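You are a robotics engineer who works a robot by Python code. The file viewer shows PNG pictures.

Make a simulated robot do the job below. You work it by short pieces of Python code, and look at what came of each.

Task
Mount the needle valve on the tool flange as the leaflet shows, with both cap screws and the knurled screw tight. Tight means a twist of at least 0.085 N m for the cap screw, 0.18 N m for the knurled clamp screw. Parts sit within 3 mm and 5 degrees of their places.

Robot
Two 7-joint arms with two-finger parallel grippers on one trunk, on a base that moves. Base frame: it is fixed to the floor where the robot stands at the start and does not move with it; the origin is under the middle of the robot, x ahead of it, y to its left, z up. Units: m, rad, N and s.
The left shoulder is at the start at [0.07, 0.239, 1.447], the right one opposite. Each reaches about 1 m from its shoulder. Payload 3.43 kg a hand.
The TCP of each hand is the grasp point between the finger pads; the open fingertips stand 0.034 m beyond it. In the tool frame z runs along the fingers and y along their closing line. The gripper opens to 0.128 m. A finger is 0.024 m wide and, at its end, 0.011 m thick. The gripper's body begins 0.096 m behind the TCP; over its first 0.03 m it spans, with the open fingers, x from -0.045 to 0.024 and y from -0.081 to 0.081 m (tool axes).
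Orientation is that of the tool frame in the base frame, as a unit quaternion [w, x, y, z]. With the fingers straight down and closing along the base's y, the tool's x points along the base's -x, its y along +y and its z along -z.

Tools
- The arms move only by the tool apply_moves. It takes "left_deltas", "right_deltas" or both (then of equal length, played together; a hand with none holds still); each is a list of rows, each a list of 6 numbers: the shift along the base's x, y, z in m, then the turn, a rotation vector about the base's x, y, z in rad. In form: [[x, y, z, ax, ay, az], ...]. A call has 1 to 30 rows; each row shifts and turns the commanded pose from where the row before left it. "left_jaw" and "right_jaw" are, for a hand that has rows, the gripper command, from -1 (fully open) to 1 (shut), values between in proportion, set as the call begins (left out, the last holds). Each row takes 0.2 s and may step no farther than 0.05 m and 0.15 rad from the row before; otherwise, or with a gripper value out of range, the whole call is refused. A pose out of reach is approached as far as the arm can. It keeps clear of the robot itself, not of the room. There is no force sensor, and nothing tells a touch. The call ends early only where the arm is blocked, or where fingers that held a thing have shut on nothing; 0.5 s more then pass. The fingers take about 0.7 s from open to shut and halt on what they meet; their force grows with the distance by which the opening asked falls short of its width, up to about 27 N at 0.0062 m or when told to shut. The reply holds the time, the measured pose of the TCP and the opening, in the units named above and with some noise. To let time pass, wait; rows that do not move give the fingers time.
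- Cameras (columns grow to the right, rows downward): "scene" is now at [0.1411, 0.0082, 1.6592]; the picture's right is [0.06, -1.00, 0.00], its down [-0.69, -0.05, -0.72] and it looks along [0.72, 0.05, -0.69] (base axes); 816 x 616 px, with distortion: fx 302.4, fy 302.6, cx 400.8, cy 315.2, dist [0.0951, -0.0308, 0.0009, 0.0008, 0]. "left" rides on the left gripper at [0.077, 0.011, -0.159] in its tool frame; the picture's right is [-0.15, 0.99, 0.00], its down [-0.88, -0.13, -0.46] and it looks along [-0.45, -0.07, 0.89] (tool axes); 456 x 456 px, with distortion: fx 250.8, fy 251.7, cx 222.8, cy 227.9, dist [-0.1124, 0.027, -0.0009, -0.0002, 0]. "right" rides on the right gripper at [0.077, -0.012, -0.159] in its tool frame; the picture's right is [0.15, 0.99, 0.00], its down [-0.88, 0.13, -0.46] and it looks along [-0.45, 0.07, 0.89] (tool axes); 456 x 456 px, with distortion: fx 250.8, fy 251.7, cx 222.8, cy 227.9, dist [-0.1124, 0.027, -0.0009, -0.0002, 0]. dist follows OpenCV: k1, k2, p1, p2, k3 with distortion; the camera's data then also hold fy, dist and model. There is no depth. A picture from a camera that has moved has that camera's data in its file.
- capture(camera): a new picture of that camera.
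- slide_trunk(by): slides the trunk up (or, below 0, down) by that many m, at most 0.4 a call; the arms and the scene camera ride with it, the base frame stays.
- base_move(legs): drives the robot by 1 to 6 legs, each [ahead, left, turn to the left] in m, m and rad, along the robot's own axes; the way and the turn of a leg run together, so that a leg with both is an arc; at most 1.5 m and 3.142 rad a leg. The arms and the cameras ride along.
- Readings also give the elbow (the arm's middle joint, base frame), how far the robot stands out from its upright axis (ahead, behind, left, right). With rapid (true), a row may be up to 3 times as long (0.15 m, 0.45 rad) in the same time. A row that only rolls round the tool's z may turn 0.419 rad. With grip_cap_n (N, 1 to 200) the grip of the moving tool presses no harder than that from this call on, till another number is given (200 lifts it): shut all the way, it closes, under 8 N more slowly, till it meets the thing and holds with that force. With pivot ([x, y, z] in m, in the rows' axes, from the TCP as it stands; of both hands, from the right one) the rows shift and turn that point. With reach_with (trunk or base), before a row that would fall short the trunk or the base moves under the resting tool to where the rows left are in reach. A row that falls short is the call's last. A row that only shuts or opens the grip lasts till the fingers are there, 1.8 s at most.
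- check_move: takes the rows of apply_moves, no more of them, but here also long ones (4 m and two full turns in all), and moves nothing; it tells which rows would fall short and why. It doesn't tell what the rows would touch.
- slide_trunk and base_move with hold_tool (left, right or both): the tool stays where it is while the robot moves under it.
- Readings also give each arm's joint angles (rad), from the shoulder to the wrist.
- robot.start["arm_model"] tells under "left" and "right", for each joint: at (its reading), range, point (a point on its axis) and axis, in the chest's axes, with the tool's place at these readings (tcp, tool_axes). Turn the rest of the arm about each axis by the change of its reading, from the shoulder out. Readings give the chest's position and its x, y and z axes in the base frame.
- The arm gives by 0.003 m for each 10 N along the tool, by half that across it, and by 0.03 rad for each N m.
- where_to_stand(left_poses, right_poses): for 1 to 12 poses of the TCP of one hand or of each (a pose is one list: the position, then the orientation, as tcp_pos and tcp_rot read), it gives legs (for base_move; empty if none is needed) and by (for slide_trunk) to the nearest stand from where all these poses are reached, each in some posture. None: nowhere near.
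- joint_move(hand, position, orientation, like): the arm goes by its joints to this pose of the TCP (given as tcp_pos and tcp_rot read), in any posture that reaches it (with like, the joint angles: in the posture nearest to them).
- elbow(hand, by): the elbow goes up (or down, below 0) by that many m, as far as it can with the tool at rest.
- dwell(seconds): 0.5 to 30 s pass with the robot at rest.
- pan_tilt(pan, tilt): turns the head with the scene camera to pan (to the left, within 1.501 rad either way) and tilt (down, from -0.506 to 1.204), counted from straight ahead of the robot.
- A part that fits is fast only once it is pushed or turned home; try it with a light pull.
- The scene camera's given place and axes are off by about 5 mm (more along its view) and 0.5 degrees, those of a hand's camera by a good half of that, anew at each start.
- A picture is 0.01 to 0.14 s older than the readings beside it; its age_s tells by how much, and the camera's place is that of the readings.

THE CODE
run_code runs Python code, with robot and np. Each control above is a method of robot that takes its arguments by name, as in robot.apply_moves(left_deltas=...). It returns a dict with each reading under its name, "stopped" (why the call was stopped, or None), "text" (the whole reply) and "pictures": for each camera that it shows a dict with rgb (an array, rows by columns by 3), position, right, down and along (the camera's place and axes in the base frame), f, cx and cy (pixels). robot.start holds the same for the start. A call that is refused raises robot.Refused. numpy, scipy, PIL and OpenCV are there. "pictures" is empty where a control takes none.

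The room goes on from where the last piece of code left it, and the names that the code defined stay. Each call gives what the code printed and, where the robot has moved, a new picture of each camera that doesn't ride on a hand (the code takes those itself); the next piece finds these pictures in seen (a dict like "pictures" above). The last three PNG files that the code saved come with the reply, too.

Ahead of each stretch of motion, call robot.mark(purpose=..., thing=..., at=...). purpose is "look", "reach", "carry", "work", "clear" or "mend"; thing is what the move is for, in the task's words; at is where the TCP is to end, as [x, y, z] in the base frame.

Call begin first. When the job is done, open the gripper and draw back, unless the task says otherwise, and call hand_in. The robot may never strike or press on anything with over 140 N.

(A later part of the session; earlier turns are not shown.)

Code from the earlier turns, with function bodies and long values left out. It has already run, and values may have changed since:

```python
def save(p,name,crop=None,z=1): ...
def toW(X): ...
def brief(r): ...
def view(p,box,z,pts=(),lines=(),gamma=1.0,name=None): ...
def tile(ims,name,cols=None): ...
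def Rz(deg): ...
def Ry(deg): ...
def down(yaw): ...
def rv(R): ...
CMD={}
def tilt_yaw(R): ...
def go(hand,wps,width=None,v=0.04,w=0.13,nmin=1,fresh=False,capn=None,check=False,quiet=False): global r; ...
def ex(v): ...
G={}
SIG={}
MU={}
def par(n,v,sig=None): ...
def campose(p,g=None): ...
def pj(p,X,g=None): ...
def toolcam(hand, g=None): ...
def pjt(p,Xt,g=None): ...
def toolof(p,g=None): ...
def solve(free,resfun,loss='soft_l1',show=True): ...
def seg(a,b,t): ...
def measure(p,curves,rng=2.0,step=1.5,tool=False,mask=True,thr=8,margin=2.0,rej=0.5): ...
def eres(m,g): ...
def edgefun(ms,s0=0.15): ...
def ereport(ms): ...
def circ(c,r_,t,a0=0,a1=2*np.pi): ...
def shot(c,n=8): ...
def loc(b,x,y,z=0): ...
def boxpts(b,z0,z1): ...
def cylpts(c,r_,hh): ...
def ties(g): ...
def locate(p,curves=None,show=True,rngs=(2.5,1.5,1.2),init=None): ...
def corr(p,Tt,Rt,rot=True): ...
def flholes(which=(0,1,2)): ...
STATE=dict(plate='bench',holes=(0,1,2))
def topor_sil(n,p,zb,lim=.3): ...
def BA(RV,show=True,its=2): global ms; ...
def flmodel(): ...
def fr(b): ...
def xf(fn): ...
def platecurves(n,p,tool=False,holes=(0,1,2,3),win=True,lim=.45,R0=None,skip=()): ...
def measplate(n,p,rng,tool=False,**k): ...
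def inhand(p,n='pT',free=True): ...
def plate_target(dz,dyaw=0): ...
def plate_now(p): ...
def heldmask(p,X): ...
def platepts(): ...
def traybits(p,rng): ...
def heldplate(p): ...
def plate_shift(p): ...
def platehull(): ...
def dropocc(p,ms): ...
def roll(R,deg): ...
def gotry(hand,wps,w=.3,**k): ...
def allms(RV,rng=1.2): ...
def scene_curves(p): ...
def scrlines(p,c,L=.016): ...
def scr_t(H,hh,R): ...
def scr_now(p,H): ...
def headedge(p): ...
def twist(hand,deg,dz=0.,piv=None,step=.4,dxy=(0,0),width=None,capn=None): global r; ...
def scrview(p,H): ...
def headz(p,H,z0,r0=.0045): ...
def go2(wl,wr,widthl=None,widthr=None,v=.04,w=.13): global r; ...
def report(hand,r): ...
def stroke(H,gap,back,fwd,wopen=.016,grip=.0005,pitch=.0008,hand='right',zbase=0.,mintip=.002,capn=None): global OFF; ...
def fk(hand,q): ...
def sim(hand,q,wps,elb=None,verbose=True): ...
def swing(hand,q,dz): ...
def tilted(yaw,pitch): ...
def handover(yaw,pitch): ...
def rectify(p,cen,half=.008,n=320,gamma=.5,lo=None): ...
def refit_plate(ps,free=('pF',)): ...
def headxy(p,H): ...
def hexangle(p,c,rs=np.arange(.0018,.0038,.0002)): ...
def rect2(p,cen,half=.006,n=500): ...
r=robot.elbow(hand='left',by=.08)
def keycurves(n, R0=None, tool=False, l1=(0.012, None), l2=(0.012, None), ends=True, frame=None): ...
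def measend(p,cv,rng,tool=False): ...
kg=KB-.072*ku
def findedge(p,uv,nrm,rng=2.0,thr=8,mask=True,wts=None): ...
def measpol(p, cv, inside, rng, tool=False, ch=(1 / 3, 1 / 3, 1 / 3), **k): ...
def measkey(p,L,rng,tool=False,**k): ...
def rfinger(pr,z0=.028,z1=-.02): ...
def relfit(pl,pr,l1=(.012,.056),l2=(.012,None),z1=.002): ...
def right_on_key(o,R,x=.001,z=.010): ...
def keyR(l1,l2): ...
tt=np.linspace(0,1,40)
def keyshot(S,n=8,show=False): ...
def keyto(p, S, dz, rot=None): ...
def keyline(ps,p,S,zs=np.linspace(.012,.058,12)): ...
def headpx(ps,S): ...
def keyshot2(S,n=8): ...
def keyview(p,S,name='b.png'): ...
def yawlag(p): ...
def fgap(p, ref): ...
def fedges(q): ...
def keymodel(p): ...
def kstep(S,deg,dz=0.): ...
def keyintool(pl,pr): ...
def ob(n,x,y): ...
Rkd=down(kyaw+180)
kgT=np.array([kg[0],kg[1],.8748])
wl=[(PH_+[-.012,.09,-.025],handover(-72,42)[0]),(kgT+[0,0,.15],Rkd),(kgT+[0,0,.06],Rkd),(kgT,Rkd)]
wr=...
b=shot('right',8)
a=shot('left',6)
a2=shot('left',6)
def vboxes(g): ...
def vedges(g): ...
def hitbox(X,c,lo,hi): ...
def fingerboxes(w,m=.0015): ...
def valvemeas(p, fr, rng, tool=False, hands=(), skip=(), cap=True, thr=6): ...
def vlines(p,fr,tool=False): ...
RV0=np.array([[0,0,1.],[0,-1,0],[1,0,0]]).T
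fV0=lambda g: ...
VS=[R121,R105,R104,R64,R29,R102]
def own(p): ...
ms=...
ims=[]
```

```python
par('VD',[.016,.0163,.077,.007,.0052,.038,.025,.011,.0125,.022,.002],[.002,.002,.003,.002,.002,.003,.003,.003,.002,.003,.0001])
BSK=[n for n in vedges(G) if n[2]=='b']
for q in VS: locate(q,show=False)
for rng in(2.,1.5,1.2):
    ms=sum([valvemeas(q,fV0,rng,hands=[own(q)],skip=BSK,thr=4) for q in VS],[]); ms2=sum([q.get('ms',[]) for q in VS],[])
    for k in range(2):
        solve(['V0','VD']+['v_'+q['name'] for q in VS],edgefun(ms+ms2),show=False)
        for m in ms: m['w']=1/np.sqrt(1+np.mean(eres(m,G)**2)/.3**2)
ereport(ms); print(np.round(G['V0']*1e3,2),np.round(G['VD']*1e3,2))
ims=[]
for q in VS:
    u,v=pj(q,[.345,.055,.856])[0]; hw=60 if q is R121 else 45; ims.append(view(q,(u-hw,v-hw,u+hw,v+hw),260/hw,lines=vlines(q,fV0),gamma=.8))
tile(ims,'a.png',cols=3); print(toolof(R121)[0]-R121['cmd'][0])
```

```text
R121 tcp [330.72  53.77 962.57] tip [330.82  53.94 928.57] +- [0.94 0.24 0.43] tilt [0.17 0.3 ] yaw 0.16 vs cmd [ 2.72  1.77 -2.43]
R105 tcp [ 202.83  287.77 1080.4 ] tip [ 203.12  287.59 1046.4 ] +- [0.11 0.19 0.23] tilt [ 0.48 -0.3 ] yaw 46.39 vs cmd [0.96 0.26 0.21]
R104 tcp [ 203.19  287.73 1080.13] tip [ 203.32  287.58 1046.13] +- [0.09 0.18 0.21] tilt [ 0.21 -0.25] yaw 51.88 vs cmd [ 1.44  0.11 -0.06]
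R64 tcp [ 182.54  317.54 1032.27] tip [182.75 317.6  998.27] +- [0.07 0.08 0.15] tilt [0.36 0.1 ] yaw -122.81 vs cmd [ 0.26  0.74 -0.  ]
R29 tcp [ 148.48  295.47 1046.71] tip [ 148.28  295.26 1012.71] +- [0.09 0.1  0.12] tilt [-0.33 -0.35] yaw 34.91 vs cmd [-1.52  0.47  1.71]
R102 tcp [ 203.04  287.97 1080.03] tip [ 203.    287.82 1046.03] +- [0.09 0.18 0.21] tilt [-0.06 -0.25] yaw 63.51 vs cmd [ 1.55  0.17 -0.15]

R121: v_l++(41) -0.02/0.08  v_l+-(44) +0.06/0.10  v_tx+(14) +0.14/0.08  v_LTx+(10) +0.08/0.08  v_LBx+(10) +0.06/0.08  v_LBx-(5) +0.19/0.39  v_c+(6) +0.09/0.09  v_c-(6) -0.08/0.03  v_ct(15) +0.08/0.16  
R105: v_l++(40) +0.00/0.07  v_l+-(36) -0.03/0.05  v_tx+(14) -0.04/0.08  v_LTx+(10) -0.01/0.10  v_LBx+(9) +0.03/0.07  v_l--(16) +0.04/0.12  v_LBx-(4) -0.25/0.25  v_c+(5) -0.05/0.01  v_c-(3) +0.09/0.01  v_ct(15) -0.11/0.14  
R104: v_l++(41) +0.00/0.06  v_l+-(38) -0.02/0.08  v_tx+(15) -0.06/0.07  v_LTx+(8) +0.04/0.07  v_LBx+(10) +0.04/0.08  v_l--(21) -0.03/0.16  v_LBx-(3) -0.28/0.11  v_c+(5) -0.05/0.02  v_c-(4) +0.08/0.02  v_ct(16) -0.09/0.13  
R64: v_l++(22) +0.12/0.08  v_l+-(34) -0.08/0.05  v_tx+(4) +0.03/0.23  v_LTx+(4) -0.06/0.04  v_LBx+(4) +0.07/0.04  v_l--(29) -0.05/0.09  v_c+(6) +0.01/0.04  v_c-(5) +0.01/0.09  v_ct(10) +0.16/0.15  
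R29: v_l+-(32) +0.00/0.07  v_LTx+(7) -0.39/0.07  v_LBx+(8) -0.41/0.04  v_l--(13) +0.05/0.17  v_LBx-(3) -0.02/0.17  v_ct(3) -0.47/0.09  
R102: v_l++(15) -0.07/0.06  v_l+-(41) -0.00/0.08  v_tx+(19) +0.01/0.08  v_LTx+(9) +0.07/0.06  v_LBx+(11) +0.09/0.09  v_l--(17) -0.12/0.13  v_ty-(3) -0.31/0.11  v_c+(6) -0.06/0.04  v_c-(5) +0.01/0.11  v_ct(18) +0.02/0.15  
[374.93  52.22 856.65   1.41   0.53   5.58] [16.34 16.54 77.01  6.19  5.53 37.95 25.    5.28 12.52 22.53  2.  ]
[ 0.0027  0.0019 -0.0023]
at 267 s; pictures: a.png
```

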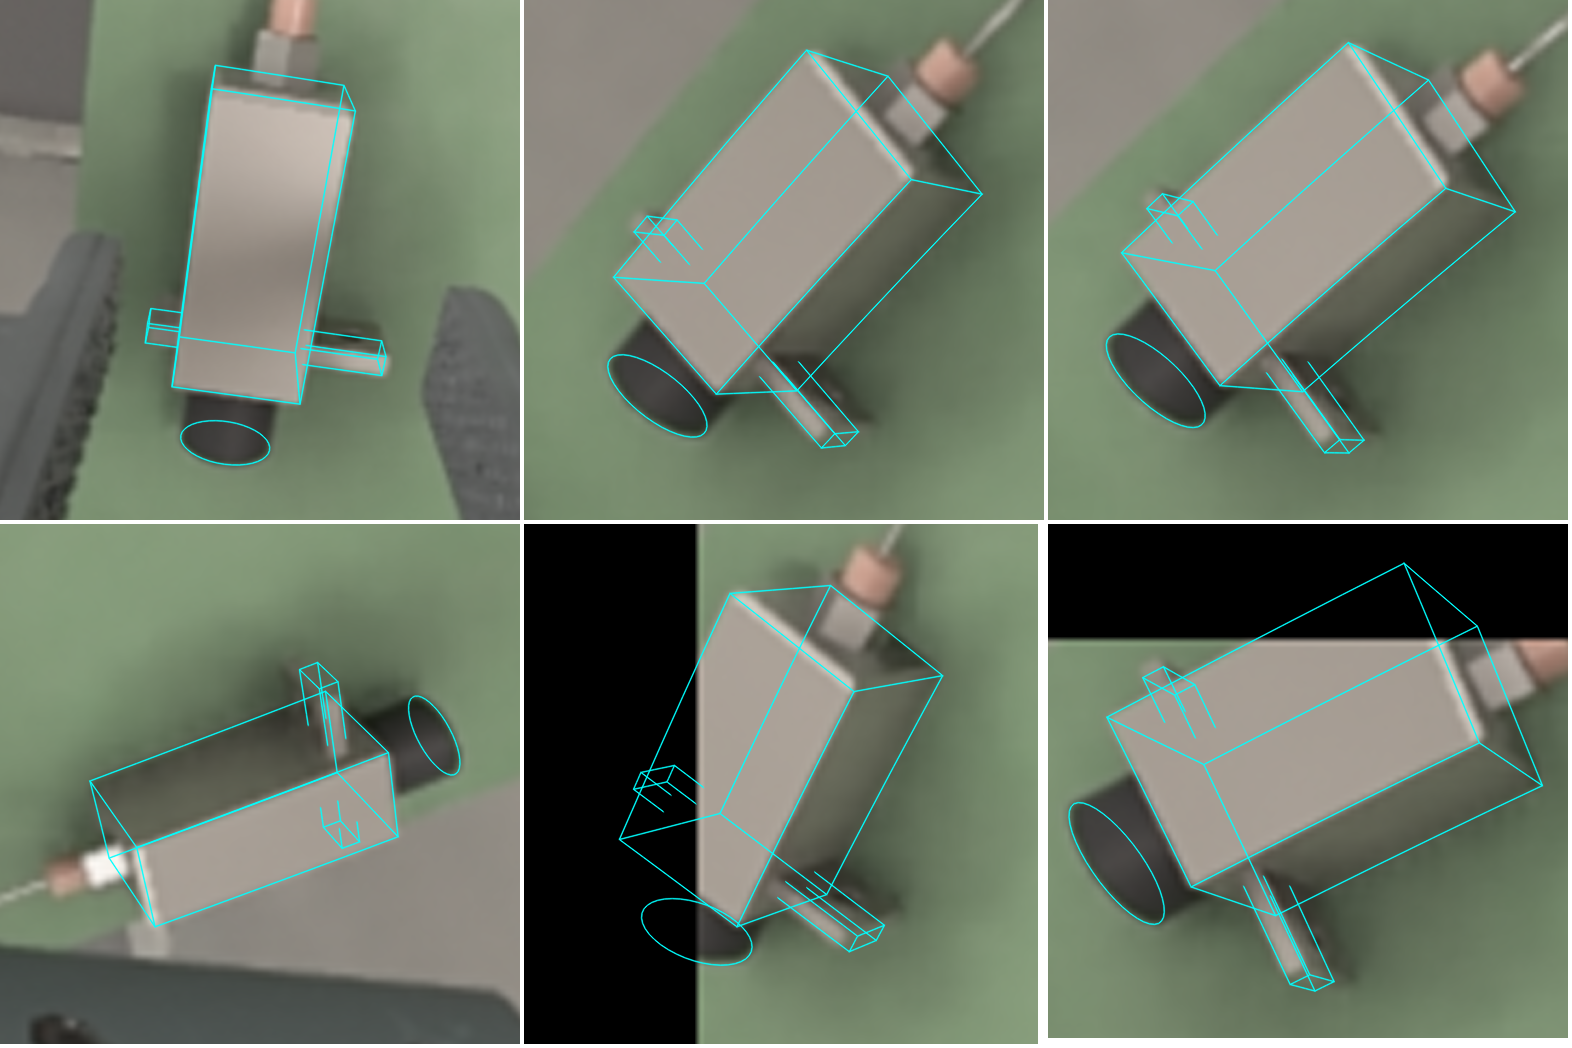

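```python
MU['VD'][7]=G['VD'][7]=.0098; SIG['VD'][7]=1e-5; G['VD'][3]=.008
for rng in(2.,1.2):
    ms=sum([valvemeas(q,fV0,rng,hands=[own(q)],skip=BSK+['v_LBx-'],thr=4) for q in VS],[]); ms2=sum([q.get('ms',[]) for q in VS],[])
    for k in range(2):
        solve(['V0','VD']+['v_'+q['name'] for q in VS],edgefun(ms+ms2),show=False)
        for m in ms: m['w']=1/np.sqrt(1+np.mean(eres(m,G)**2)/.3**2)
print(np.round(G['V0']*1e3,2),np.round(G['VD']*1e3,2))
RrV=np.array([[0,0,-1.],[0,-1,0],[-1,0,0]]).T; TrV=np.array([.0227,0,-.041])   # right tool in valve frame
RlV=down(90); TlV=np.array([0,0,.0232])
def vhand(C,th,ph,ro=0):
    Rv=Rz(ph)@Ry(th)@Rz(180+ro); o=np.array(C)+.041*Rv[:,2]; return o,Rv,(o+Rv@TlV,Rv@RlV),(o+Rv@TrV,Rv@RrV)
WC=loc(G['pF'],-.06,0); o0,R0v=fV0(G); gr=(o0+R0v@TrV,R0v@RrV); print(gr[0],tilt_yaw(gr[1]),WC)
for C,th,ph,ro in(((.27,.24,1.09),50,110,0),((.24,.24,1.09),50,115,15),((.22,.24,1.08),50,120,30),((.22,.24,1.08),45,110,30)):
    o,Rv,hl,hr_=vhand(C,th,ph,ro); print(C,th,ph,ro,'L',np.round(hl[0],3),np.round(hl[1][:,2],2),'R',np.round(hr_[0],3),np.round(hr_[1][:,2],2))
    sim('left',r['left_joint angles'],[(kgT+[0,0,.2],Rkd),(hl[0]-.06*hl[1][:,2],hl[1]),hl,(WC+[0,0,.17],RlV),(WC+[0,0,.037],RlV)])
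    sim('right',r['right_joint angles'],[gr,(gr[0]+[0,0,.08],gr[1]),hr_,(hr_[0]-.06*hr_[1][:,2],hr_[1]),([.047,.187,1.0],down(90))])
```

```text
[374.78  52.19 856.39   0.44   1.16   5.49] [16.4  16.53 77.01  8.4   5.46 37.3  25.    9.8  12.52 22.58  2.  ]
[0.3338 0.052  0.8791] (array([-0.0666,  0.025 ]), np.float64(0.3146679990108089)) [0.1419 0.3074 0.9754]
(0.27, 0.24, 1.09) 50 110 0 L [0.253 0.286 1.131] [ 0.26 -0.72 -0.64] R [0.275 0.226 1.107] [-0.22  0.6  -0.77]
[ 109.5   -44.67 -255.91  -14.32 -221.88    8.79  352.77] elbow [-0.16  0.98  0.32] wrist [0.14 1.02 0.16] ymax 1.01 margin -368.04 leaf 0.035 err 2.3705
[ 126.11   74.8  -512.39   16.65 -358.18  -79.3   356.78] elbow [-0.14  0.15  0.17] wrist [-0.44  0.02  0.24] ymax 1.01 margin -615.64 leaf 0.076 err 2.2909
[ 145.05  167.71 -554.13  165.52 -417.94  -98.03  524.78] elbow [-0.39  0.95  0.15] wrist [-0.23  1.07  0.42] ymax 1.0 margin -558.72 leaf 0.187 err 1.7106
[ 129.39   57.8  -636.55  104.61 -592.67  -93.1   230.16] elbow [-0.32  0.61  0.59] wrist [-0.19  0.61  0.28] ymax 1.01 margin -730.95 leaf 0.1 err 2.4832
[ 232.84   87.34 -810.42   -6.15 -609.56 -164.04  162.83] elbow [0.1  0.28 0.06] wrist [-0.11  0.24 -0.2 ] ymax 1.01 margin -807.86 leaf 0.064 err 2.5228
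[  -5.49   38.1    13.04  -97.95   77.28 -158.95  -76.97] elbow [-0.32  0.48  0.03] wrist [-0.29  0.55 -0.29] ymax 0.5 margin -156.94 leaf 0.275 err 2.3791
[ 100.82  101.15  -48.14 -159.27   86.74 -179.74 -144.2 ] elbow [-0.17  0.31  0.55] wrist [-0.1   0.4   0.24] ymax 0.46 margin -192.91 leaf 0.208 err 1.515
[ 154.    -93.92  205.5   -44.63  159.62 -386.58 -102.33] elbow [-0.1   0.04  0.6 ] wrist [0.24 0.03 0.63] ymax 0.52 margin -413.3 leaf 0.407 err 2.9296
[  99.58 -122.06  187.66 -263.18   45.15 -434.51   -7.89] elbow [-0.37  0.48  0.24] wrist [-0.32  0.22  0.02] ymax 0.53 margin -473.66 leaf 0.369 err 2.9744
[ 300.27 -159.65  308.85  -71.34  135.69 -487.39   45.49] elbow [-0.09 -0.27 -0.02] wrist [-0.04 -0.01  0.19] ymax 0.53 margin -522.5 leaf 0.239 err 2.1428
(0.24, 0.24, 1.09) 50 115 15 L [0.219 0.285 1.131] [ 0.32 -0.69 -0.64] R [0.251 0.23  1.107] [-0.5   0.45 -0.74]
[  39.16   19.01 -145.47  -11.6  -225.04   -8.95   55.35] elbow [-0.27  0.2   0.28] wrist [-0.39 -0.11  0.33] ymax 1.03 margin -271.08 leaf 0.02 err 1.8885
[ -83.66   25.01 -272.88 -130.7  -328.23   61.43  377.9 ] elbow [0.11 0.66 0.5 ] wrist [0.34 0.42 0.44] ymax 1.02 margin -401.75 leaf 0.053 err 3.0826
[ -96.87   18.71 -247.52  -19.87 -339.09   73.1   317.14] elbow [0.24 0.47 0.18] wrist [ 0.33  0.21 -0.02] ymax 1.02 margin -380.44 leaf 0.339 err 3.1986
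[ -55.92   59.46 -249.5  -131.01 -154.32  230.94  226.88] elbow [-0.15  1.04  0.21] wrist [-0.03  1.22  0.46] ymax 1.04 margin -399.02 leaf 0.168 err 2.7176
[ -87.53   38.21 -312.64  -34.7  -138.55  183.71  230.58] elbow [0.03 0.25 0.05] wrist [-0.01 -0.09  0.06] ymax 0.88 margin -310.07 leaf 0.02 err 2.9164
[ 101.15  -37.21   54.67 -178.18  -64.6   -60.62   97.97] elbow [-0.39  0.07 -0.18] wrist [-0.63 -0.01 -0.4 ] ymax 0.55 margin -191.74 leaf 0.243 err 2.5597
[  11.87  -36.77  179.71   -3.57   53.78   48.33 -108.71] elbow [-0.29 -0.28  0.2 ] wrist [-0.56 -0.11  0.3 ] ymax 0.44 margin -191.63 leaf 0.137 err 1.5054
[-38.62  51.4  197.33 282.13  10.94  -9.43 -23.81] elbow [0.04 0.5  0.27] wrist [0.23 0.76 0.34] ymax 0.56 margin -288.78 leaf 0.171 err 1.5693
[-103.7    23.07  339.07  289.08  -59.47  -13.28  -10.82] elbow [-0.29  0.46 -0.06] wrist [-0.08  0.24 -0.21] ymax 0.46 margin -352.59 leaf 0.228 err 2.5474
[-160.73  182.48  442.73 -419.99    6.18 -235.79 -469.29] elbow [-0.16  0.49  0.41] wrist [-0.02  0.74  0.6 ] ymax 0.55 margin -489.97 leaf 0.257 err 1.9111
(0.22, 0.24, 1.08) 50 120 30 L [0.195 0.283 1.121] [ 0.38 -0.66 -0.64] R [0.236 0.235 1.095] [-0.71  0.23 -0.66]
[-104.99   82.05   33.22    8.62   86.63  -33.29 -332.3 ] elbow [-0.22  1.05  0.12] wrist [-0.26  1.34 -0.04] ymax 1.05 margin -329.3 leaf 0.025 err 1.9959
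[-195.08   60.03 -161.3   604.93   77.88  -19.38 -188.68] elbow [0.02 0.24 0.11] wrist [-0.06 -0.08  0.16] ymax 1.05 margin -602.57 leaf 0.118 err 2.2816
[-292.6   106.68 -169.38  804.82   84.64  -16.23 -320.54] elbow [0.13 0.73 0.49] wrist [0.39 0.66 0.69] ymax 1.05 margin -802.3 leaf 0.271 err 2.7567
[-216.44  224.56 -398.02  746.71   78.51   66.72 -298.91] elbow [0.05 0.77 0.54] wrist [0.1  0.93 0.24] ymax 1.05 margin -852.78 leaf 0.149 err 2.8423
[-224.25  232.63 -510.07  630.32  -83.96   26.19 -319.06] elbow [-0.05  0.61  0.61] wrist [0.21 0.59 0.82] ymax 1.05 margin -744.84 leaf 0.031 err 2.5807
[ -33.5   -12.95 -111.43  -58.82   86.5   -24.18   70.01] elbow [0.13 0.   0.47] wrist [0.31 0.07 0.75] ymax 0.57 margin -139.36 leaf 0.113 err 0.6556
[-77.98   9.65 -82.61 -42.15  87.83  -4.43  15.55] elbow [0.16 0.14 0.48] wrist [-0.1   0.12  0.26] ymax 0.55 margin -117.82 leaf 0.148 err 2.2186
[-185.84  150.21   83.88  -93.63   32.84 -217.36  -48.07] elbow [-0.04 -0.21  0.4 ] wrist [-0.25 -0.19  0.67] ymax 0.57 margin -215.35 leaf 0.153 err 1.7806
[-179.83  118.24   81.1  -152.53   16.07 -165.17  -98.93] elbow [0.23 0.21 0.03] wrist [ 0.52  0.28 -0.13] ymax 0.26 margin -246.71 leaf 0.415 err 2.9211
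[  73.01  115.97  411.21 -167.01   53.4  -166.25  -78.15] elbow [-0.44  0.41  0.38] wrist [-0.6   0.69  0.27] ymax 0.57 margin -443.9 leaf 0.122 err 2.1589
(0.22, 0.24, 1.08) 45 110 30 L [0.204 0.283 1.125] [ 0.24 -0.66 -0.71] R [0.235 0.231 1.094] [-0.68  0.4  -0.61]
[-104.99   82.05   33.22    8.62   86.63  -33.29 -332.3 ] elbow [-0.22  1.05  0.12] wrist [-0.26  1.34 -0.04] ymax 1.05 margin -329.3 leaf 0.025 err 1.9959
[-131.12  129.6   -36.47  -17.7   209.15  -67.95 -589.39] elbow [ 0.06  0.68 -0.17] wrist [ 0.27  0.51 -0.37] ymax 1.05 margin -595.36 leaf 0.239 err 1.8297
[-196.8    56.05  -47.25    0.06  197.04  -61.38 -550.47] elbow [-0.2   0.2   0.19] wrist [-0.17 -0.13  0.11] ymax 0.92 margin -604.58 leaf 0.252 err 1.9592
[-381.51  138.46  -70.97  301.93   76.36 -145.45 -743.29] elbow [-0.49  0.89  0.08] wrist [-0.32  0.84 -0.21] ymax 1.05 margin -740.29 leaf 0.093 err 3.2546
[-505.66  149.91  -77.23  282.46   30.81 -142.84 -721.4 ] elbow [0.16 0.9  0.29] wrist [0.06 0.65 0.5 ] ymax 1.05 margin -746.0 leaf 0.19 err 2.4529
[ -33.5   -12.95 -111.43  -58.82   86.5   -24.18   70.01] elbow [0.13 0.   0.47] wrist [0.31 0.07 0.75] ymax 0.57 margin -139.36 leaf 0.113 err 0.6556
[-77.98   9.65 -82.61 -42.15  87.83  -4.43  15.55] elbow [0.16 0.14 0.48] wrist [-0.1   0.12  0.26] ymax 0.55 margin -117.82 leaf 0.148 err 2.2186
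[-209.1   -78.23  158.41    6.44   53.05  232.9   138.86] elbow [-0.03 -0.19 -0.04] wrist [-0.24 -0.07 -0.29] ymax 0.55 margin -230.89 leaf 0.054 err 2.9661
[-154.42  -97.48  129.4    24.56    2.52  279.69  232.81] elbow [0.01 0.5  0.36] wrist [0.15 0.27 0.16] ymax 0.58 margin -299.13 leaf 0.301 err 2.4559
[-257.86 -164.58  135.71  -79.69   29.13  223.63   71.61] elbow [0.06 0.36 0.49] wrist [0.16 0.1  0.3 ] ymax 0.51 margin -273.04 leaf 0.256 err 2.4017
at 267 s; pictures: none, as the robot has not moved
```

```python
import types,builtins
def gnames(co):
    import dis
    s={i.argval for i in dis.get_instructions(co) if i.opname=='LOAD_GLOBAL'}
    for c_ in co.co_consts:
        if isinstance(c_,types.CodeType): s|=gnames(c_)
    return s
used={}
for n_,f_ in list(globals().items()):
    if isinstance(f_,types.FunctionType) and f_.__globals__ is globals():
        for g_ in gnames(f_.__code__):
            if not hasattr(builtins,g_) and not isinstance(globals().get(g_),(types.FunctionType,types.ModuleType,type)): used.setdefault(g_,[]).append(n_)
for k_,v_ in used.items(): print(k_,type(globals().get(k_)).__name__,v_[:6])
print(r['chest position'],r['chest axes'])
```

```text
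C tuple ['B', 'W', 'toF', 'toW']
e2 ndarray ['B', 'W']
e1 ndarray ['B', 'W']
ez ndarray ['W']
AM dict ['f', 'fk', 'sim']
r dict ['f', 'go', 'shot', 'twist', 'stroke', 'go2']
RF ndarray ['f', 'toF', 'toW', 'picF', 'rows', 'fk']
robot Robot ['cap', 'logpair', 'pose', 'go', 'gotry', 'twist']
PAIRS dict ['logpair', 'mount']
HD float64 ['brief']
RD ndarray ['down', 'inhand', 'plate_target', 'plate_now', 'platepts', 'heldplate']
CMD dict ['go', 'shot', 'twist', 'stroke', 'go2', '_report']
MU dict ['par', 'solve']
G dict ['par', 'campose', 'toolcam', 'solve', 'measure', 'ereport']
SIG dict ['par', 'solve', 'locate', 'relfit']
V dict ['addview', 'rf', 'allms']
MT dict ['toolcam']
obs list ['rf']
POL list ['findedge', 'measpol']
NV dict ['shot']
LFC list ['scene_curves']
FV list ['allms', 'BA']
HV list ['allms']
tt ndarray ['cylpts', 'flmodel', 'scrlines', 'scrview', 'keyview', 'vlines']
bad set ['dropocc']
OCC dict ['dropocc', 'sim']
STATE dict ['dropocc', '_sc']
EXTRA list ['locate']
FREE list ['BA']
ms list ['BA']
hole ndarray ['plate_target', 'plate_now']
SCR list ['traybits']
SIN ndarray ['scr_t', 'scr_now', 'scrview']
OFF ndarray ['stroke']
RKL ndarray ['relfit']
KLl list ['relfit']
RKR ndarray ['keyR']
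KTIP ndarray ['keyshot', 'keyto', 'keyline', 'keyview']
KX ndarray ['keyshot']
LASTP list ['keyshot2']
KT2 ndarray ['kstep', 'keymodel', 'keyintool']
LOG list ['kstep']
ORG dict ['ob']
RV0 ndarray ['fV0']
RrV ndarray ['vhand']
TlV ndarray ['vhand']
RlV ndarray ['vhand']
TrV ndarray ['vhand']
[0.5152, 0.5804, 1.2712] [[0.3228, -0.9464, -0.0048], [0.9465, 0.3228, -0.0005], [0.002, -0.0044, 1.0]]
at 267 s; pictures: none, as the robot has not moved
```

```python
import linecache,re
C=np.array([0.43,0.221,0]); brief(r); print(fk('left',r['left_joint angles'])[0],fk('right',r['right_joint angles'])[0])
def tryho(cc,th_,ph_,ro_):
    o,Rv,hl,hr_=vhand(cc,th_,ph_,ro_); print(cc,th_,ph_,ro_,'L',np.round(hl[0],3),np.round(hl[1][:,2],2),'R',np.round(hr_[0],3),np.round(hr_[1][:,2],2))
    sim('left',r['left_joint angles'],[(kgT+[0,0,.2],Rkd),(hl[0]-.06*hl[1][:,2],hl[1]),hl,(WC+[0,0,.17],RlV),(WC+[0,0,.037],RlV)])
    sim('right',r['right_joint angles'],[gr,hr_,(hr_[0]-.06*hr_[1][:,2],hr_[1]),([.047,.187,1.0],down(90))])
tryho((.27,.24,1.09),50,110,0); tryho((.24,.24,1.09),50,115,15); tryho((.22,.24,1.08),45,110,30)
```

```text
t 266.6 stopped None out [0.738, 0.299, 0.564, 0.493] base [-0.3202  0.1952] 0.0002 chest z 1.2712
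  left [0.3448 0.493  0.875 ] w 0.0216 q [1.649, 0.644, -2.162, 1.475, -1.447, 1.038, 0.056] elbow [0.1076 0.6734 1.2826]
  right [0.3296 0.0552 0.9645] w 0.0603 q [1.703, 0.48, -1.969, 1.6, 1.679, -1.225, 1.08] elbow [ 0.1433 -0.2156  1.3092]
[0.3405 0.4906 0.8776] [0.3252 0.0518 0.966 ]
(0.27, 0.24, 1.09) 50 110 0 L [0.253 0.286 1.131] [ 0.26 -0.72 -0.64] R [0.275 0.226 1.107] [-0.22  0.6  -0.77]
[ 1.94  0.7  -2.08  1.54 -1.27  1.32  0.01] elbow [0.08 0.69 1.38] wrist [0.34 0.49 1.31] ymax 0.69 margin 0.4 leaf 0.084 err 0.0
[ 1.85  1.02 -1.78  2.14 -1.27  0.66 -1.79] elbow [-0.01  0.78  1.33] wrist [0.18 0.5  1.32] ymax 0.78 margin 0.36 leaf 0.113 err 0.0
[ 1.8   0.91 -1.83  2.11 -1.43  0.56 -1.66] elbow [0.03 0.75 1.33] wrist [0.19 0.46 1.28] ymax 0.78 margin 0.38 leaf 0.098 err 0.0
[ 2.17  0.53 -1.97  2.16 -1.17  1.25 -0.11] elbow [0.08 0.62 1.48] wrist [0.14 0.31 1.38] ymax 0.75 margin 0.25 leaf 0.099 err 0.0
[ 1.96  0.48 -2.12  2.2  -1.49  1.08  0.04] elbow [0.12 0.61 1.4 ] wrist [0.14 0.31 1.25] ymax 0.62 margin 0.31 leaf 0.108 err 0.0
[ 1.57  0.43 -2.01  1.49  1.61 -1.13  1.05] elbow [ 0.15 -0.2   1.26] wrist [0.33 0.05 1.12] ymax -0.2 margin 0.56 leaf 0.361 err 0.0
[ 1.55  0.46 -1.49  1.58  2.07 -1.17 -0.89] elbow [ 0.15 -0.2   1.26] wrist [0.33 0.08 1.29] ymax -0.2 margin 0.56 leaf 0.256 err 0.0
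[ 1.6   0.5  -1.45  1.54  2.14 -1.27 -0.93] elbow [ 0.14 -0.22  1.29] wrist [0.34 0.05 1.33] ymax -0.21 margin 0.73 leaf 0.259 err 0.0
[ 1.76  0.22 -1.87  2.31  1.53 -1.26  0.5 ] elbow [ 0.17 -0.11  1.34] wrist [0.05 0.19 1.24] ymax -0.11 margin 0.2 leaf 0.246 err 0.0
(0.24, 0.24, 1.09) 50 115 15 L [0.219 0.285 1.131] [ 0.32 -0.69 -0.64] R [0.251 0.23  1.107] [-0.5   0.45 -0.74]
[ 1.94  0.7  -2.08  1.54 -1.27  1.32  0.01] elbow [0.08 0.69 1.38] wrist [0.34 0.49 1.31] ymax 0.69 margin 0.4 leaf 0.084 err 0.0
[ 1.94  1.06 -1.87  2.3  -1.51  0.6  -1.19] elbow [-0.03  0.79  1.35] wrist [0.12 0.49 1.32] ymax 0.79 margin 0.21 leaf 0.109 err 0.0
[ 1.86  0.93 -1.89  2.26 -1.74  0.54 -1.  ] elbow [0.02 0.76 1.34] wrist [0.14 0.45 1.28] ymax 0.79 margin 0.21 leaf 0.102 err 0.0
[ 2.14  0.54 -1.94  2.16 -1.18  1.27 -0.1 ] elbow [0.08 0.63 1.47] wrist [0.14 0.31 1.38] ymax 0.76 margin 0.2 leaf 0.104 err 0.0
[ 1.94  0.49 -2.09  2.2  -1.5   1.11  0.04] elbow [0.12 0.61 1.4 ] wrist [0.14 0.31 1.25] ymax 0.63 margin 0.31 leaf 0.108 err 0.0
[ 1.57  0.43 -2.01  1.49  1.61 -1.13  1.05] elbow [ 0.15 -0.2   1.26] wrist [0.33 0.05 1.12] ymax -0.2 margin 0.56 leaf 0.361 err 0.0
[ 1.51  0.32 -1.44  1.36  2.21 -1.51 -1.05] elbow [ 0.17 -0.15  1.25] wrist [0.37 0.12 1.28] ymax -0.15 margin 0.5 leaf 0.24 err 0.0
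[ 1.57  0.32 -1.41  1.23  2.25 -1.63 -1.11] elbow [ 0.17 -0.15  1.28] wrist [0.4  0.1  1.33] ymax -0.15 margin 0.38 leaf 0.243 err 0.0
[ 1.72  0.23 -1.84  2.31  1.52 -1.3   0.5 ] elbow [ 0.17 -0.11  1.33] wrist [0.05 0.19 1.24] ymax -0.11 margin 0.2 leaf 0.236 err 0.0
(0.22, 0.24, 1.08) 45 110 30 L [0.204 0.283 1.125] [ 0.24 -0.66 -0.71] R [0.235 0.231 1.094] [-0.68  0.4  -0.61]
[ 1.94  0.7  -2.08  1.54 -1.27  1.32  0.01] elbow [0.08 0.69 1.38] wrist [0.34 0.49 1.31] ymax 0.69 margin 0.4 leaf 0.084 err 0.0
[ 1.92  1.03 -1.8   2.27 -1.38  0.72 -1.06] elbow [-0.01  0.78  1.35] wrist [0.13 0.48 1.33] ymax 0.78 margin 0.24 leaf 0.11 err 0.0
[ 1.84  0.91 -1.85  2.25 -1.58  0.64 -0.91] elbow [0.03 0.75 1.34] wrist [0.15 0.44 1.29] ymax 0.78 margin 0.24 leaf 0.107 err 0.0
[ 2.14  0.54 -1.94  2.16 -1.18  1.27 -0.1 ] elbow [0.08 0.63 1.47] wrist [0.14 0.31 1.38] ymax 0.75 margin 0.23 leaf 0.108 err 0.0
[ 1.94  0.49 -2.09  2.2  -1.5   1.11  0.04] elbow [0.12 0.61 1.4 ] wrist [0.14 0.31 1.25] ymax 0.63 margin 0.31 leaf 0.108 err 0.0
[ 1.57  0.43 -2.01  1.49  1.61 -1.13  1.05] elbow [ 0.15 -0.2   1.26] wrist [0.33 0.05 1.12] ymax -0.2 margin 0.56 leaf 0.361 err 0.0
[ 1.43  0.25 -1.4   1.2   2.31 -1.69 -1.1 ] elbow [ 0.17 -0.12  1.22] wrist [0.4  0.14 1.24] ymax -0.12 margin 0.32 leaf 0.228 err 0.0
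[ 1.5   0.21 -1.39  1.01  2.34 -1.83 -1.18] elbow [ 0.18 -0.1   1.25] wrist [0.44 0.11 1.28] ymax -0.1 margin 0.18 leaf 0.231 err 0.0
[ 1.69  0.24 -1.81  2.31  1.52 -1.34  0.5 ] elbow [ 0.17 -0.12  1.32] wrist [0.05 0.19 1.24] ymax -0.11 margin 0.2 leaf 0.231 err 0.0
at 267 s; pictures: none, as the robot has not moved
```

```python
HOV=((.28,.18,1.10),45,102,0); tryho(*HOV)
tg=corr(R121,gr[0],gr[1]); print(tg[0])
robot.mark(purpose='reach',thing='needle valve',at=list(toW(gr[0])))
go2([(CMD['left'][0]+[0,0,.19],None)],[(tg[0]+[0,0,.055],tg[1]),tg],v=.028)
b=shot('right',8); locate(b)
for rng in(3,1.5,1.2):
    ms=valvemeas(b,fV0,rng,hands=[own(b)],skip=BSK+['v_LBx-'],thr=4); solve(['v_'+b['name']],edgefun(ms+b['ms']),show=False)
ereport(ms); T,Rm=toolof(b); o,Rv=fV0(G); print('tool in valve',np.round((T-o)@Rv*1e3,2),np.round(np.degrees(rv(Rm@(Rv@RrV).T)),2))
view(b,(80,40,380,300),4,lines=vlines(b,fV0),name='a.png')
```

```text
(0.28, 0.18, 1.1) 45 102 0 L [0.271 0.224 1.145] [ 0.15 -0.69 -0.71] R [0.283 0.164 1.116] [-0.15  0.69 -0.71]
[ 1.94  0.7  -2.08  1.54 -1.27  1.32  0.01] elbow [0.08 0.69 1.38] wrist [0.34 0.49 1.31] ymax 0.69 margin 0.4 leaf 0.084 err 0.0
[ 1.8   0.81 -1.64  1.97 -1.19  0.83 -1.86] elbow [0.06 0.72 1.34] wrist [0.23 0.43 1.35] ymax 0.74 margin 0.49 leaf 0.129 err 0.0
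[ 1.75  0.72 -1.69  1.95 -1.3   0.74 -1.79] elbow [0.09 0.69 1.33] wrist [0.24 0.39 1.31] ymax 0.72 margin 0.55 leaf 0.156 err 0.0
[ 2.17  0.53 -1.97  2.16 -1.17  1.24 -0.12] elbow [0.07 0.62 1.48] wrist [0.14 0.31 1.38] ymax 0.69 margin 0.33 leaf 0.154 err 0.0
[ 1.96  0.48 -2.12  2.2  -1.49  1.08  0.04] elbow [0.12 0.61 1.41] wrist [0.14 0.31 1.25] ymax 0.62 margin 0.31 leaf 0.108 err 0.0
[ 1.57  0.43 -2.01  1.49  1.61 -1.13  1.05] elbow [ 0.15 -0.2   1.26] wrist [0.33 0.05 1.12] ymax -0.2 margin 0.56 leaf 0.361 err 0.0
[ 1.53  0.63 -1.47  1.66  2.12 -1.09 -0.87] elbow [ 0.12 -0.27  1.26] wrist [0.32 0.   1.28] ymax -0.2 margin 0.56 leaf 0.321 err 0.0
[ 1.58  0.69 -1.44  1.63  2.18 -1.19 -0.91] elbow [ 0.11 -0.29  1.28] wrist [ 0.33 -0.04  1.33] ymax -0.27 margin 0.68 leaf 0.324 err 0.0
[ 1.76  0.23 -1.87  2.31  1.53 -1.26  0.5 ] elbow [ 0.17 -0.11  1.34] wrist [0.05 0.19 1.24] ymax -0.11 margin 0.2 leaf 0.251 err 0.0
[0.3315 0.05   0.8813]
left t=268.8 stop=None T=[0.3447 0.4949 1.0648] err_mm=[ 2.57  3.59 -1.42] rot_mrad=[2.7 1.5 1.4] w=0.0216 q=[1.937, 0.703, -2.084, 1.562, -1.288, 1.314, 0.026] elb=[0.08 0.69 1.38]
right t=268.8 stop=None T=[0.3342 0.0501 0.8817] err_mm=[2.7  0.09 0.3 ] rot_mrad=[ 1.9 -5.7 -0.6] w=0.0603 q=[1.583, 0.447, -2.018, 1.52, 1.6, -1.129, 1.068] elb=[ 0.15 -0.2   1.26]
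shot R122

R122: br(55) -0.01/0.11  
v [ 0.97  0.06  0.2  -0.12  3.41 -0.4 ]
R122 tcp [334.08  51.48 881.4 ] tip [334.11  51.53 847.4 ] +- [0.98 0.19 0.83] tilt [0.06 0.09] yaw 0.18 vs cmd [2.54 1.49 0.05]

R122: v_l++(10) +0.17/0.09  v_l+-(67) +0.04/0.15  v_tx+(21) +0.09/0.11  v_LTx+(14) +0.01/0.11  v_LBx+(14) -0.22/0.09  v_SBx+(4) +0.16/0.14  v_l-+(6) +0.30/0.09  v_SBx-(3) -0.89/0.14  v_SBy(6) +0.97/0.07  v_c+(3) -0.39/0.12  v_c-(3) -0.05/0.07  
tool in valve [ 25.1    0.45 -41.88] [-0.21 -0.47 -0.21]
at 269 s; pictures: scene, a.png
```

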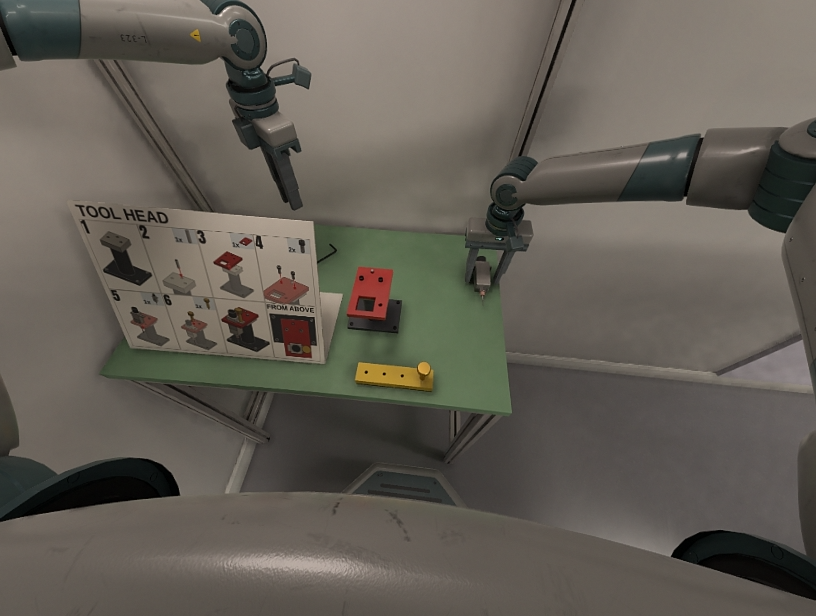

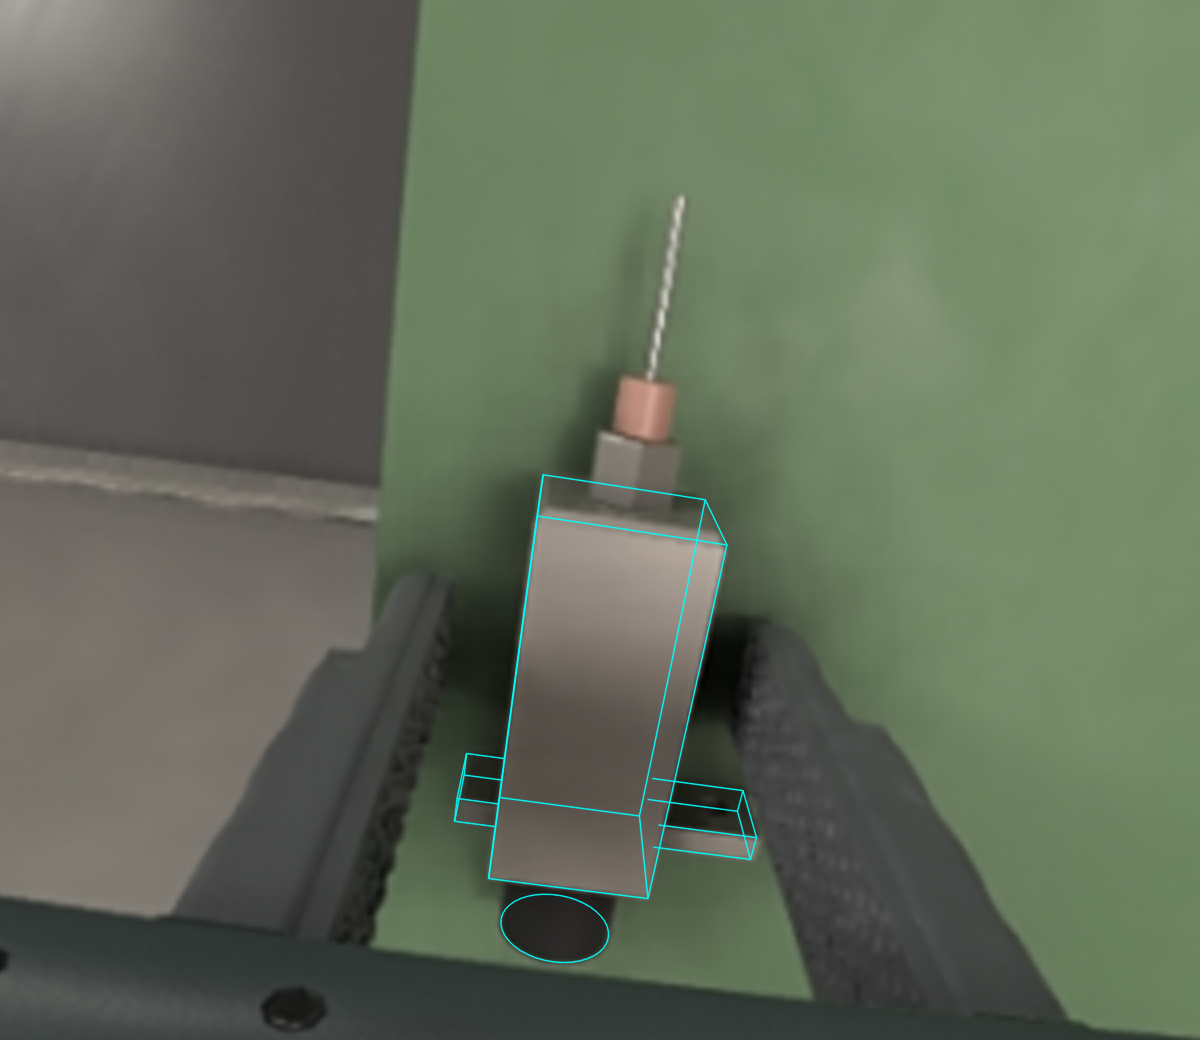

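```python
go('right',[(None,None)],width=0)
robot.mark(purpose='carry',thing='needle valve',at=list(toW(vhand(*HOV)[3][0])))
go('right',[(CMD['right'][0]+[0,0,.07],None)],v=.025)
STATE['valve']=False
b=shot('right',8)
RVr=RrV.T; par('VR',list(-RVr@np.array([.0251,0,-.0419]))+[0,0,0],[.002,.0005,.001,.005,.02,.005])
fVR=lambda g:(g['VR'][:3],ex(g['VR'][3:])@RVr)
def fitheld(p,n,fr,skip=(),rngs=(2.5,1.5,1.2)):
    for rng in rngs:
        ms=valvemeas(p,fr,rng,tool=True,hands=[(np.zeros(3),np.eye(3),p['w'])],skip=list(skip)+BSK+['v_LBx-','v_SBx-','v_SBy','v_STy'],thr=4)
        for k in range(2):
            o=solve([n],edgefun(ms),show=(k==1 and rng==rngs[-1]))
            for m in ms: m['w']=1/np.sqrt(1+np.mean(eres(m,G)**2)/.3**2)
    ereport(ms); return ms
fitheld(b,'VR',fVR)
view(b,(80,40,380,300),3,lines=vlines(b,fVR,True),name='a.png')
```

```text
right t=269.7 stop=None T=[0.3342 0.0502 0.8816] err_mm=[2.66 0.24 0.27] rot_mrad=[ 1.3 -5.3 -1.6] w=0.0326 q=[1.583, 0.445, -2.018, 1.518, 1.6, -1.129, 1.068] elb=[ 0.15 -0.2   1.27]
right t=271.0 stop=None T=[0.3345 0.0513 0.9498] err_mm=[ 2.95  1.35 -1.51] rot_mrad=[ 2.1 -1.5  0. ] w=0.0326 q=[1.684, 0.469, -1.983, 1.573, 1.676, -1.213, 1.065] elb=[ 0.15 -0.21  1.31]
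shot R123
VR [-41.57  -0.01  24.45   1.14  -7.    -2.36] +- [0.28 0.08 0.51 2.62 9.62 1.31]

R123: v_l++(8) -0.01/0.11  v_l+-(15) +0.05/0.10  v_l+-(19) -0.03/0.21  v_tx+(21) -0.00/0.12  v_l-+(6) +0.01/0.09  v_c+(3) -0.08/0.05  v_c-(3) +0.14/0.06
at 271 s; pictures: scene, a.png
```

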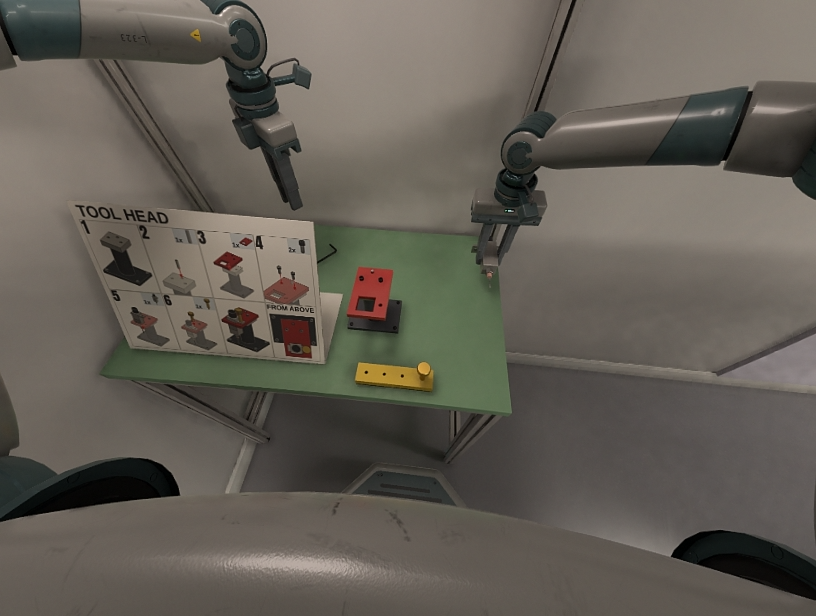

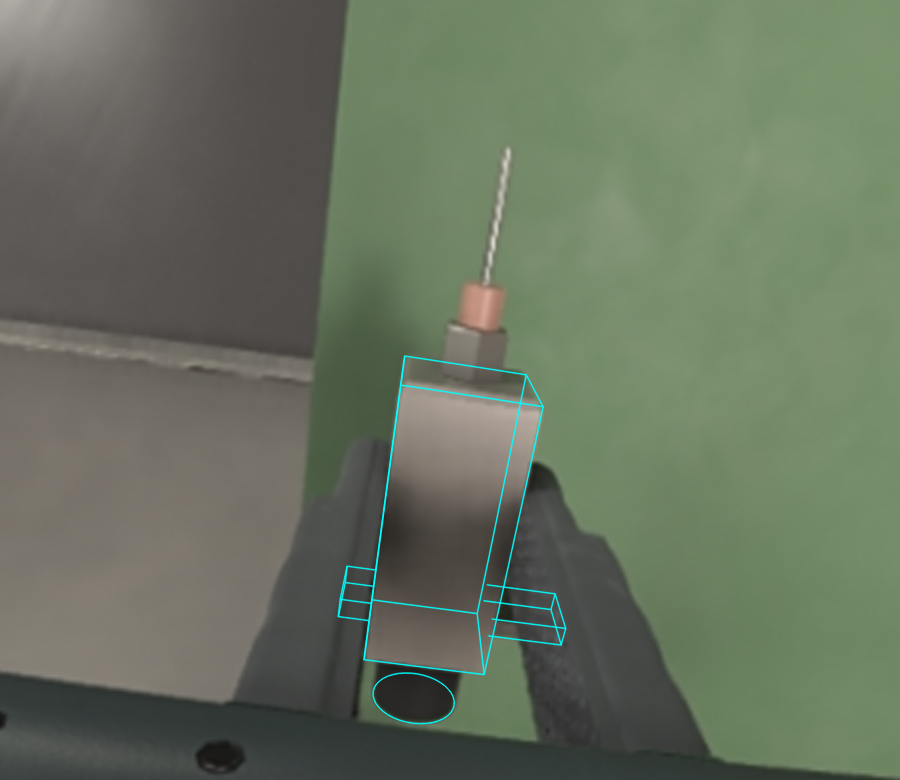

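```python
TrV=np.array([.0247,0,-.0417]); oH,RvH,hl,hr_=vhand(*HOV)
OL=np.array([.003,.002,-.001]); OR_=np.array([.0025,.0008,-.0013])
go2([(hl[0]-.05*hl[1][:,2]-OL,hl[1])],[(hr_[0]-OR_,hr_[1])],widthl=.058,v=.035,w=.125)
brief(r)
a=shot('left',8); b=shot('right',8)
fitheld(b,'VR',fVR)
def fVW(pr,fr):
    def f_(g):
        T,Rm=toolof(pr,g); o,R=fr(g); return T+Rm@o,Rm@R
    return f_
view(a,(0,0,456,456),2.2,lines=vlines(a,fVW(b,fVR)),name='a.png'); save(b,'b.png',z=2)
```

```text
left t=275.8 stop=None T=[0.2635 0.2578 1.1805] err_mm=[ 3.32  0.81 -1.23] rot_mrad=[-2.2  2.7  3.5] w=0.0573 q=[1.794, 0.798, -1.653, 1.986, -1.222, 0.806, -1.82] elb=[0.06 0.72 1.34]
right t=275.8 stop=None T=[0.2835 0.1622 1.1183] err_mm=[2.23 0.54 0.07] rot_mrad=[ 3.8 -0.5  0.8] w=0.0326 q=[1.513, 0.644, -1.443, 1.682, 2.1, -1.1, -0.857] elb=[ 0.11 -0.28  1.26]
t 275.8 stopped None out [0.698, 0.299, 0.595, 0.547] base [-0.3202  0.1952] 0.0002 chest z 1.2728
  left [0.2626 0.2586 1.1814] w 0.0573 q [1.794, 0.798, -1.653, 1.986, -1.222, 0.806, -1.82] elbow [0.0622 0.7188 1.3436]
  right [0.2837 0.1629 1.1165] w 0.0326 q [1.513, 0.644, -1.443, 1.682, 2.1, -1.1, -0.857] elbow [ 0.1149 -0.275   1.257 ]
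shot L34
shot R124
VR [-41.2   -0.08  24.04   2.31  -4.35  -2.62] +- [0.29 0.08 0.52 3.05 9.8  1.45]

R124: v_l++(4) -0.02/0.18  v_l+-(15) +0.04/0.10  v_l+-(20) -0.02/0.11  v_tx+(22) -0.00/0.12  v_l-+(3) +0.05/0.17  v_c+(3) -0.12/0.12  v_c-(3) +0.18/0.06
at 276 s; pictures: scene, a.png, b.png
```

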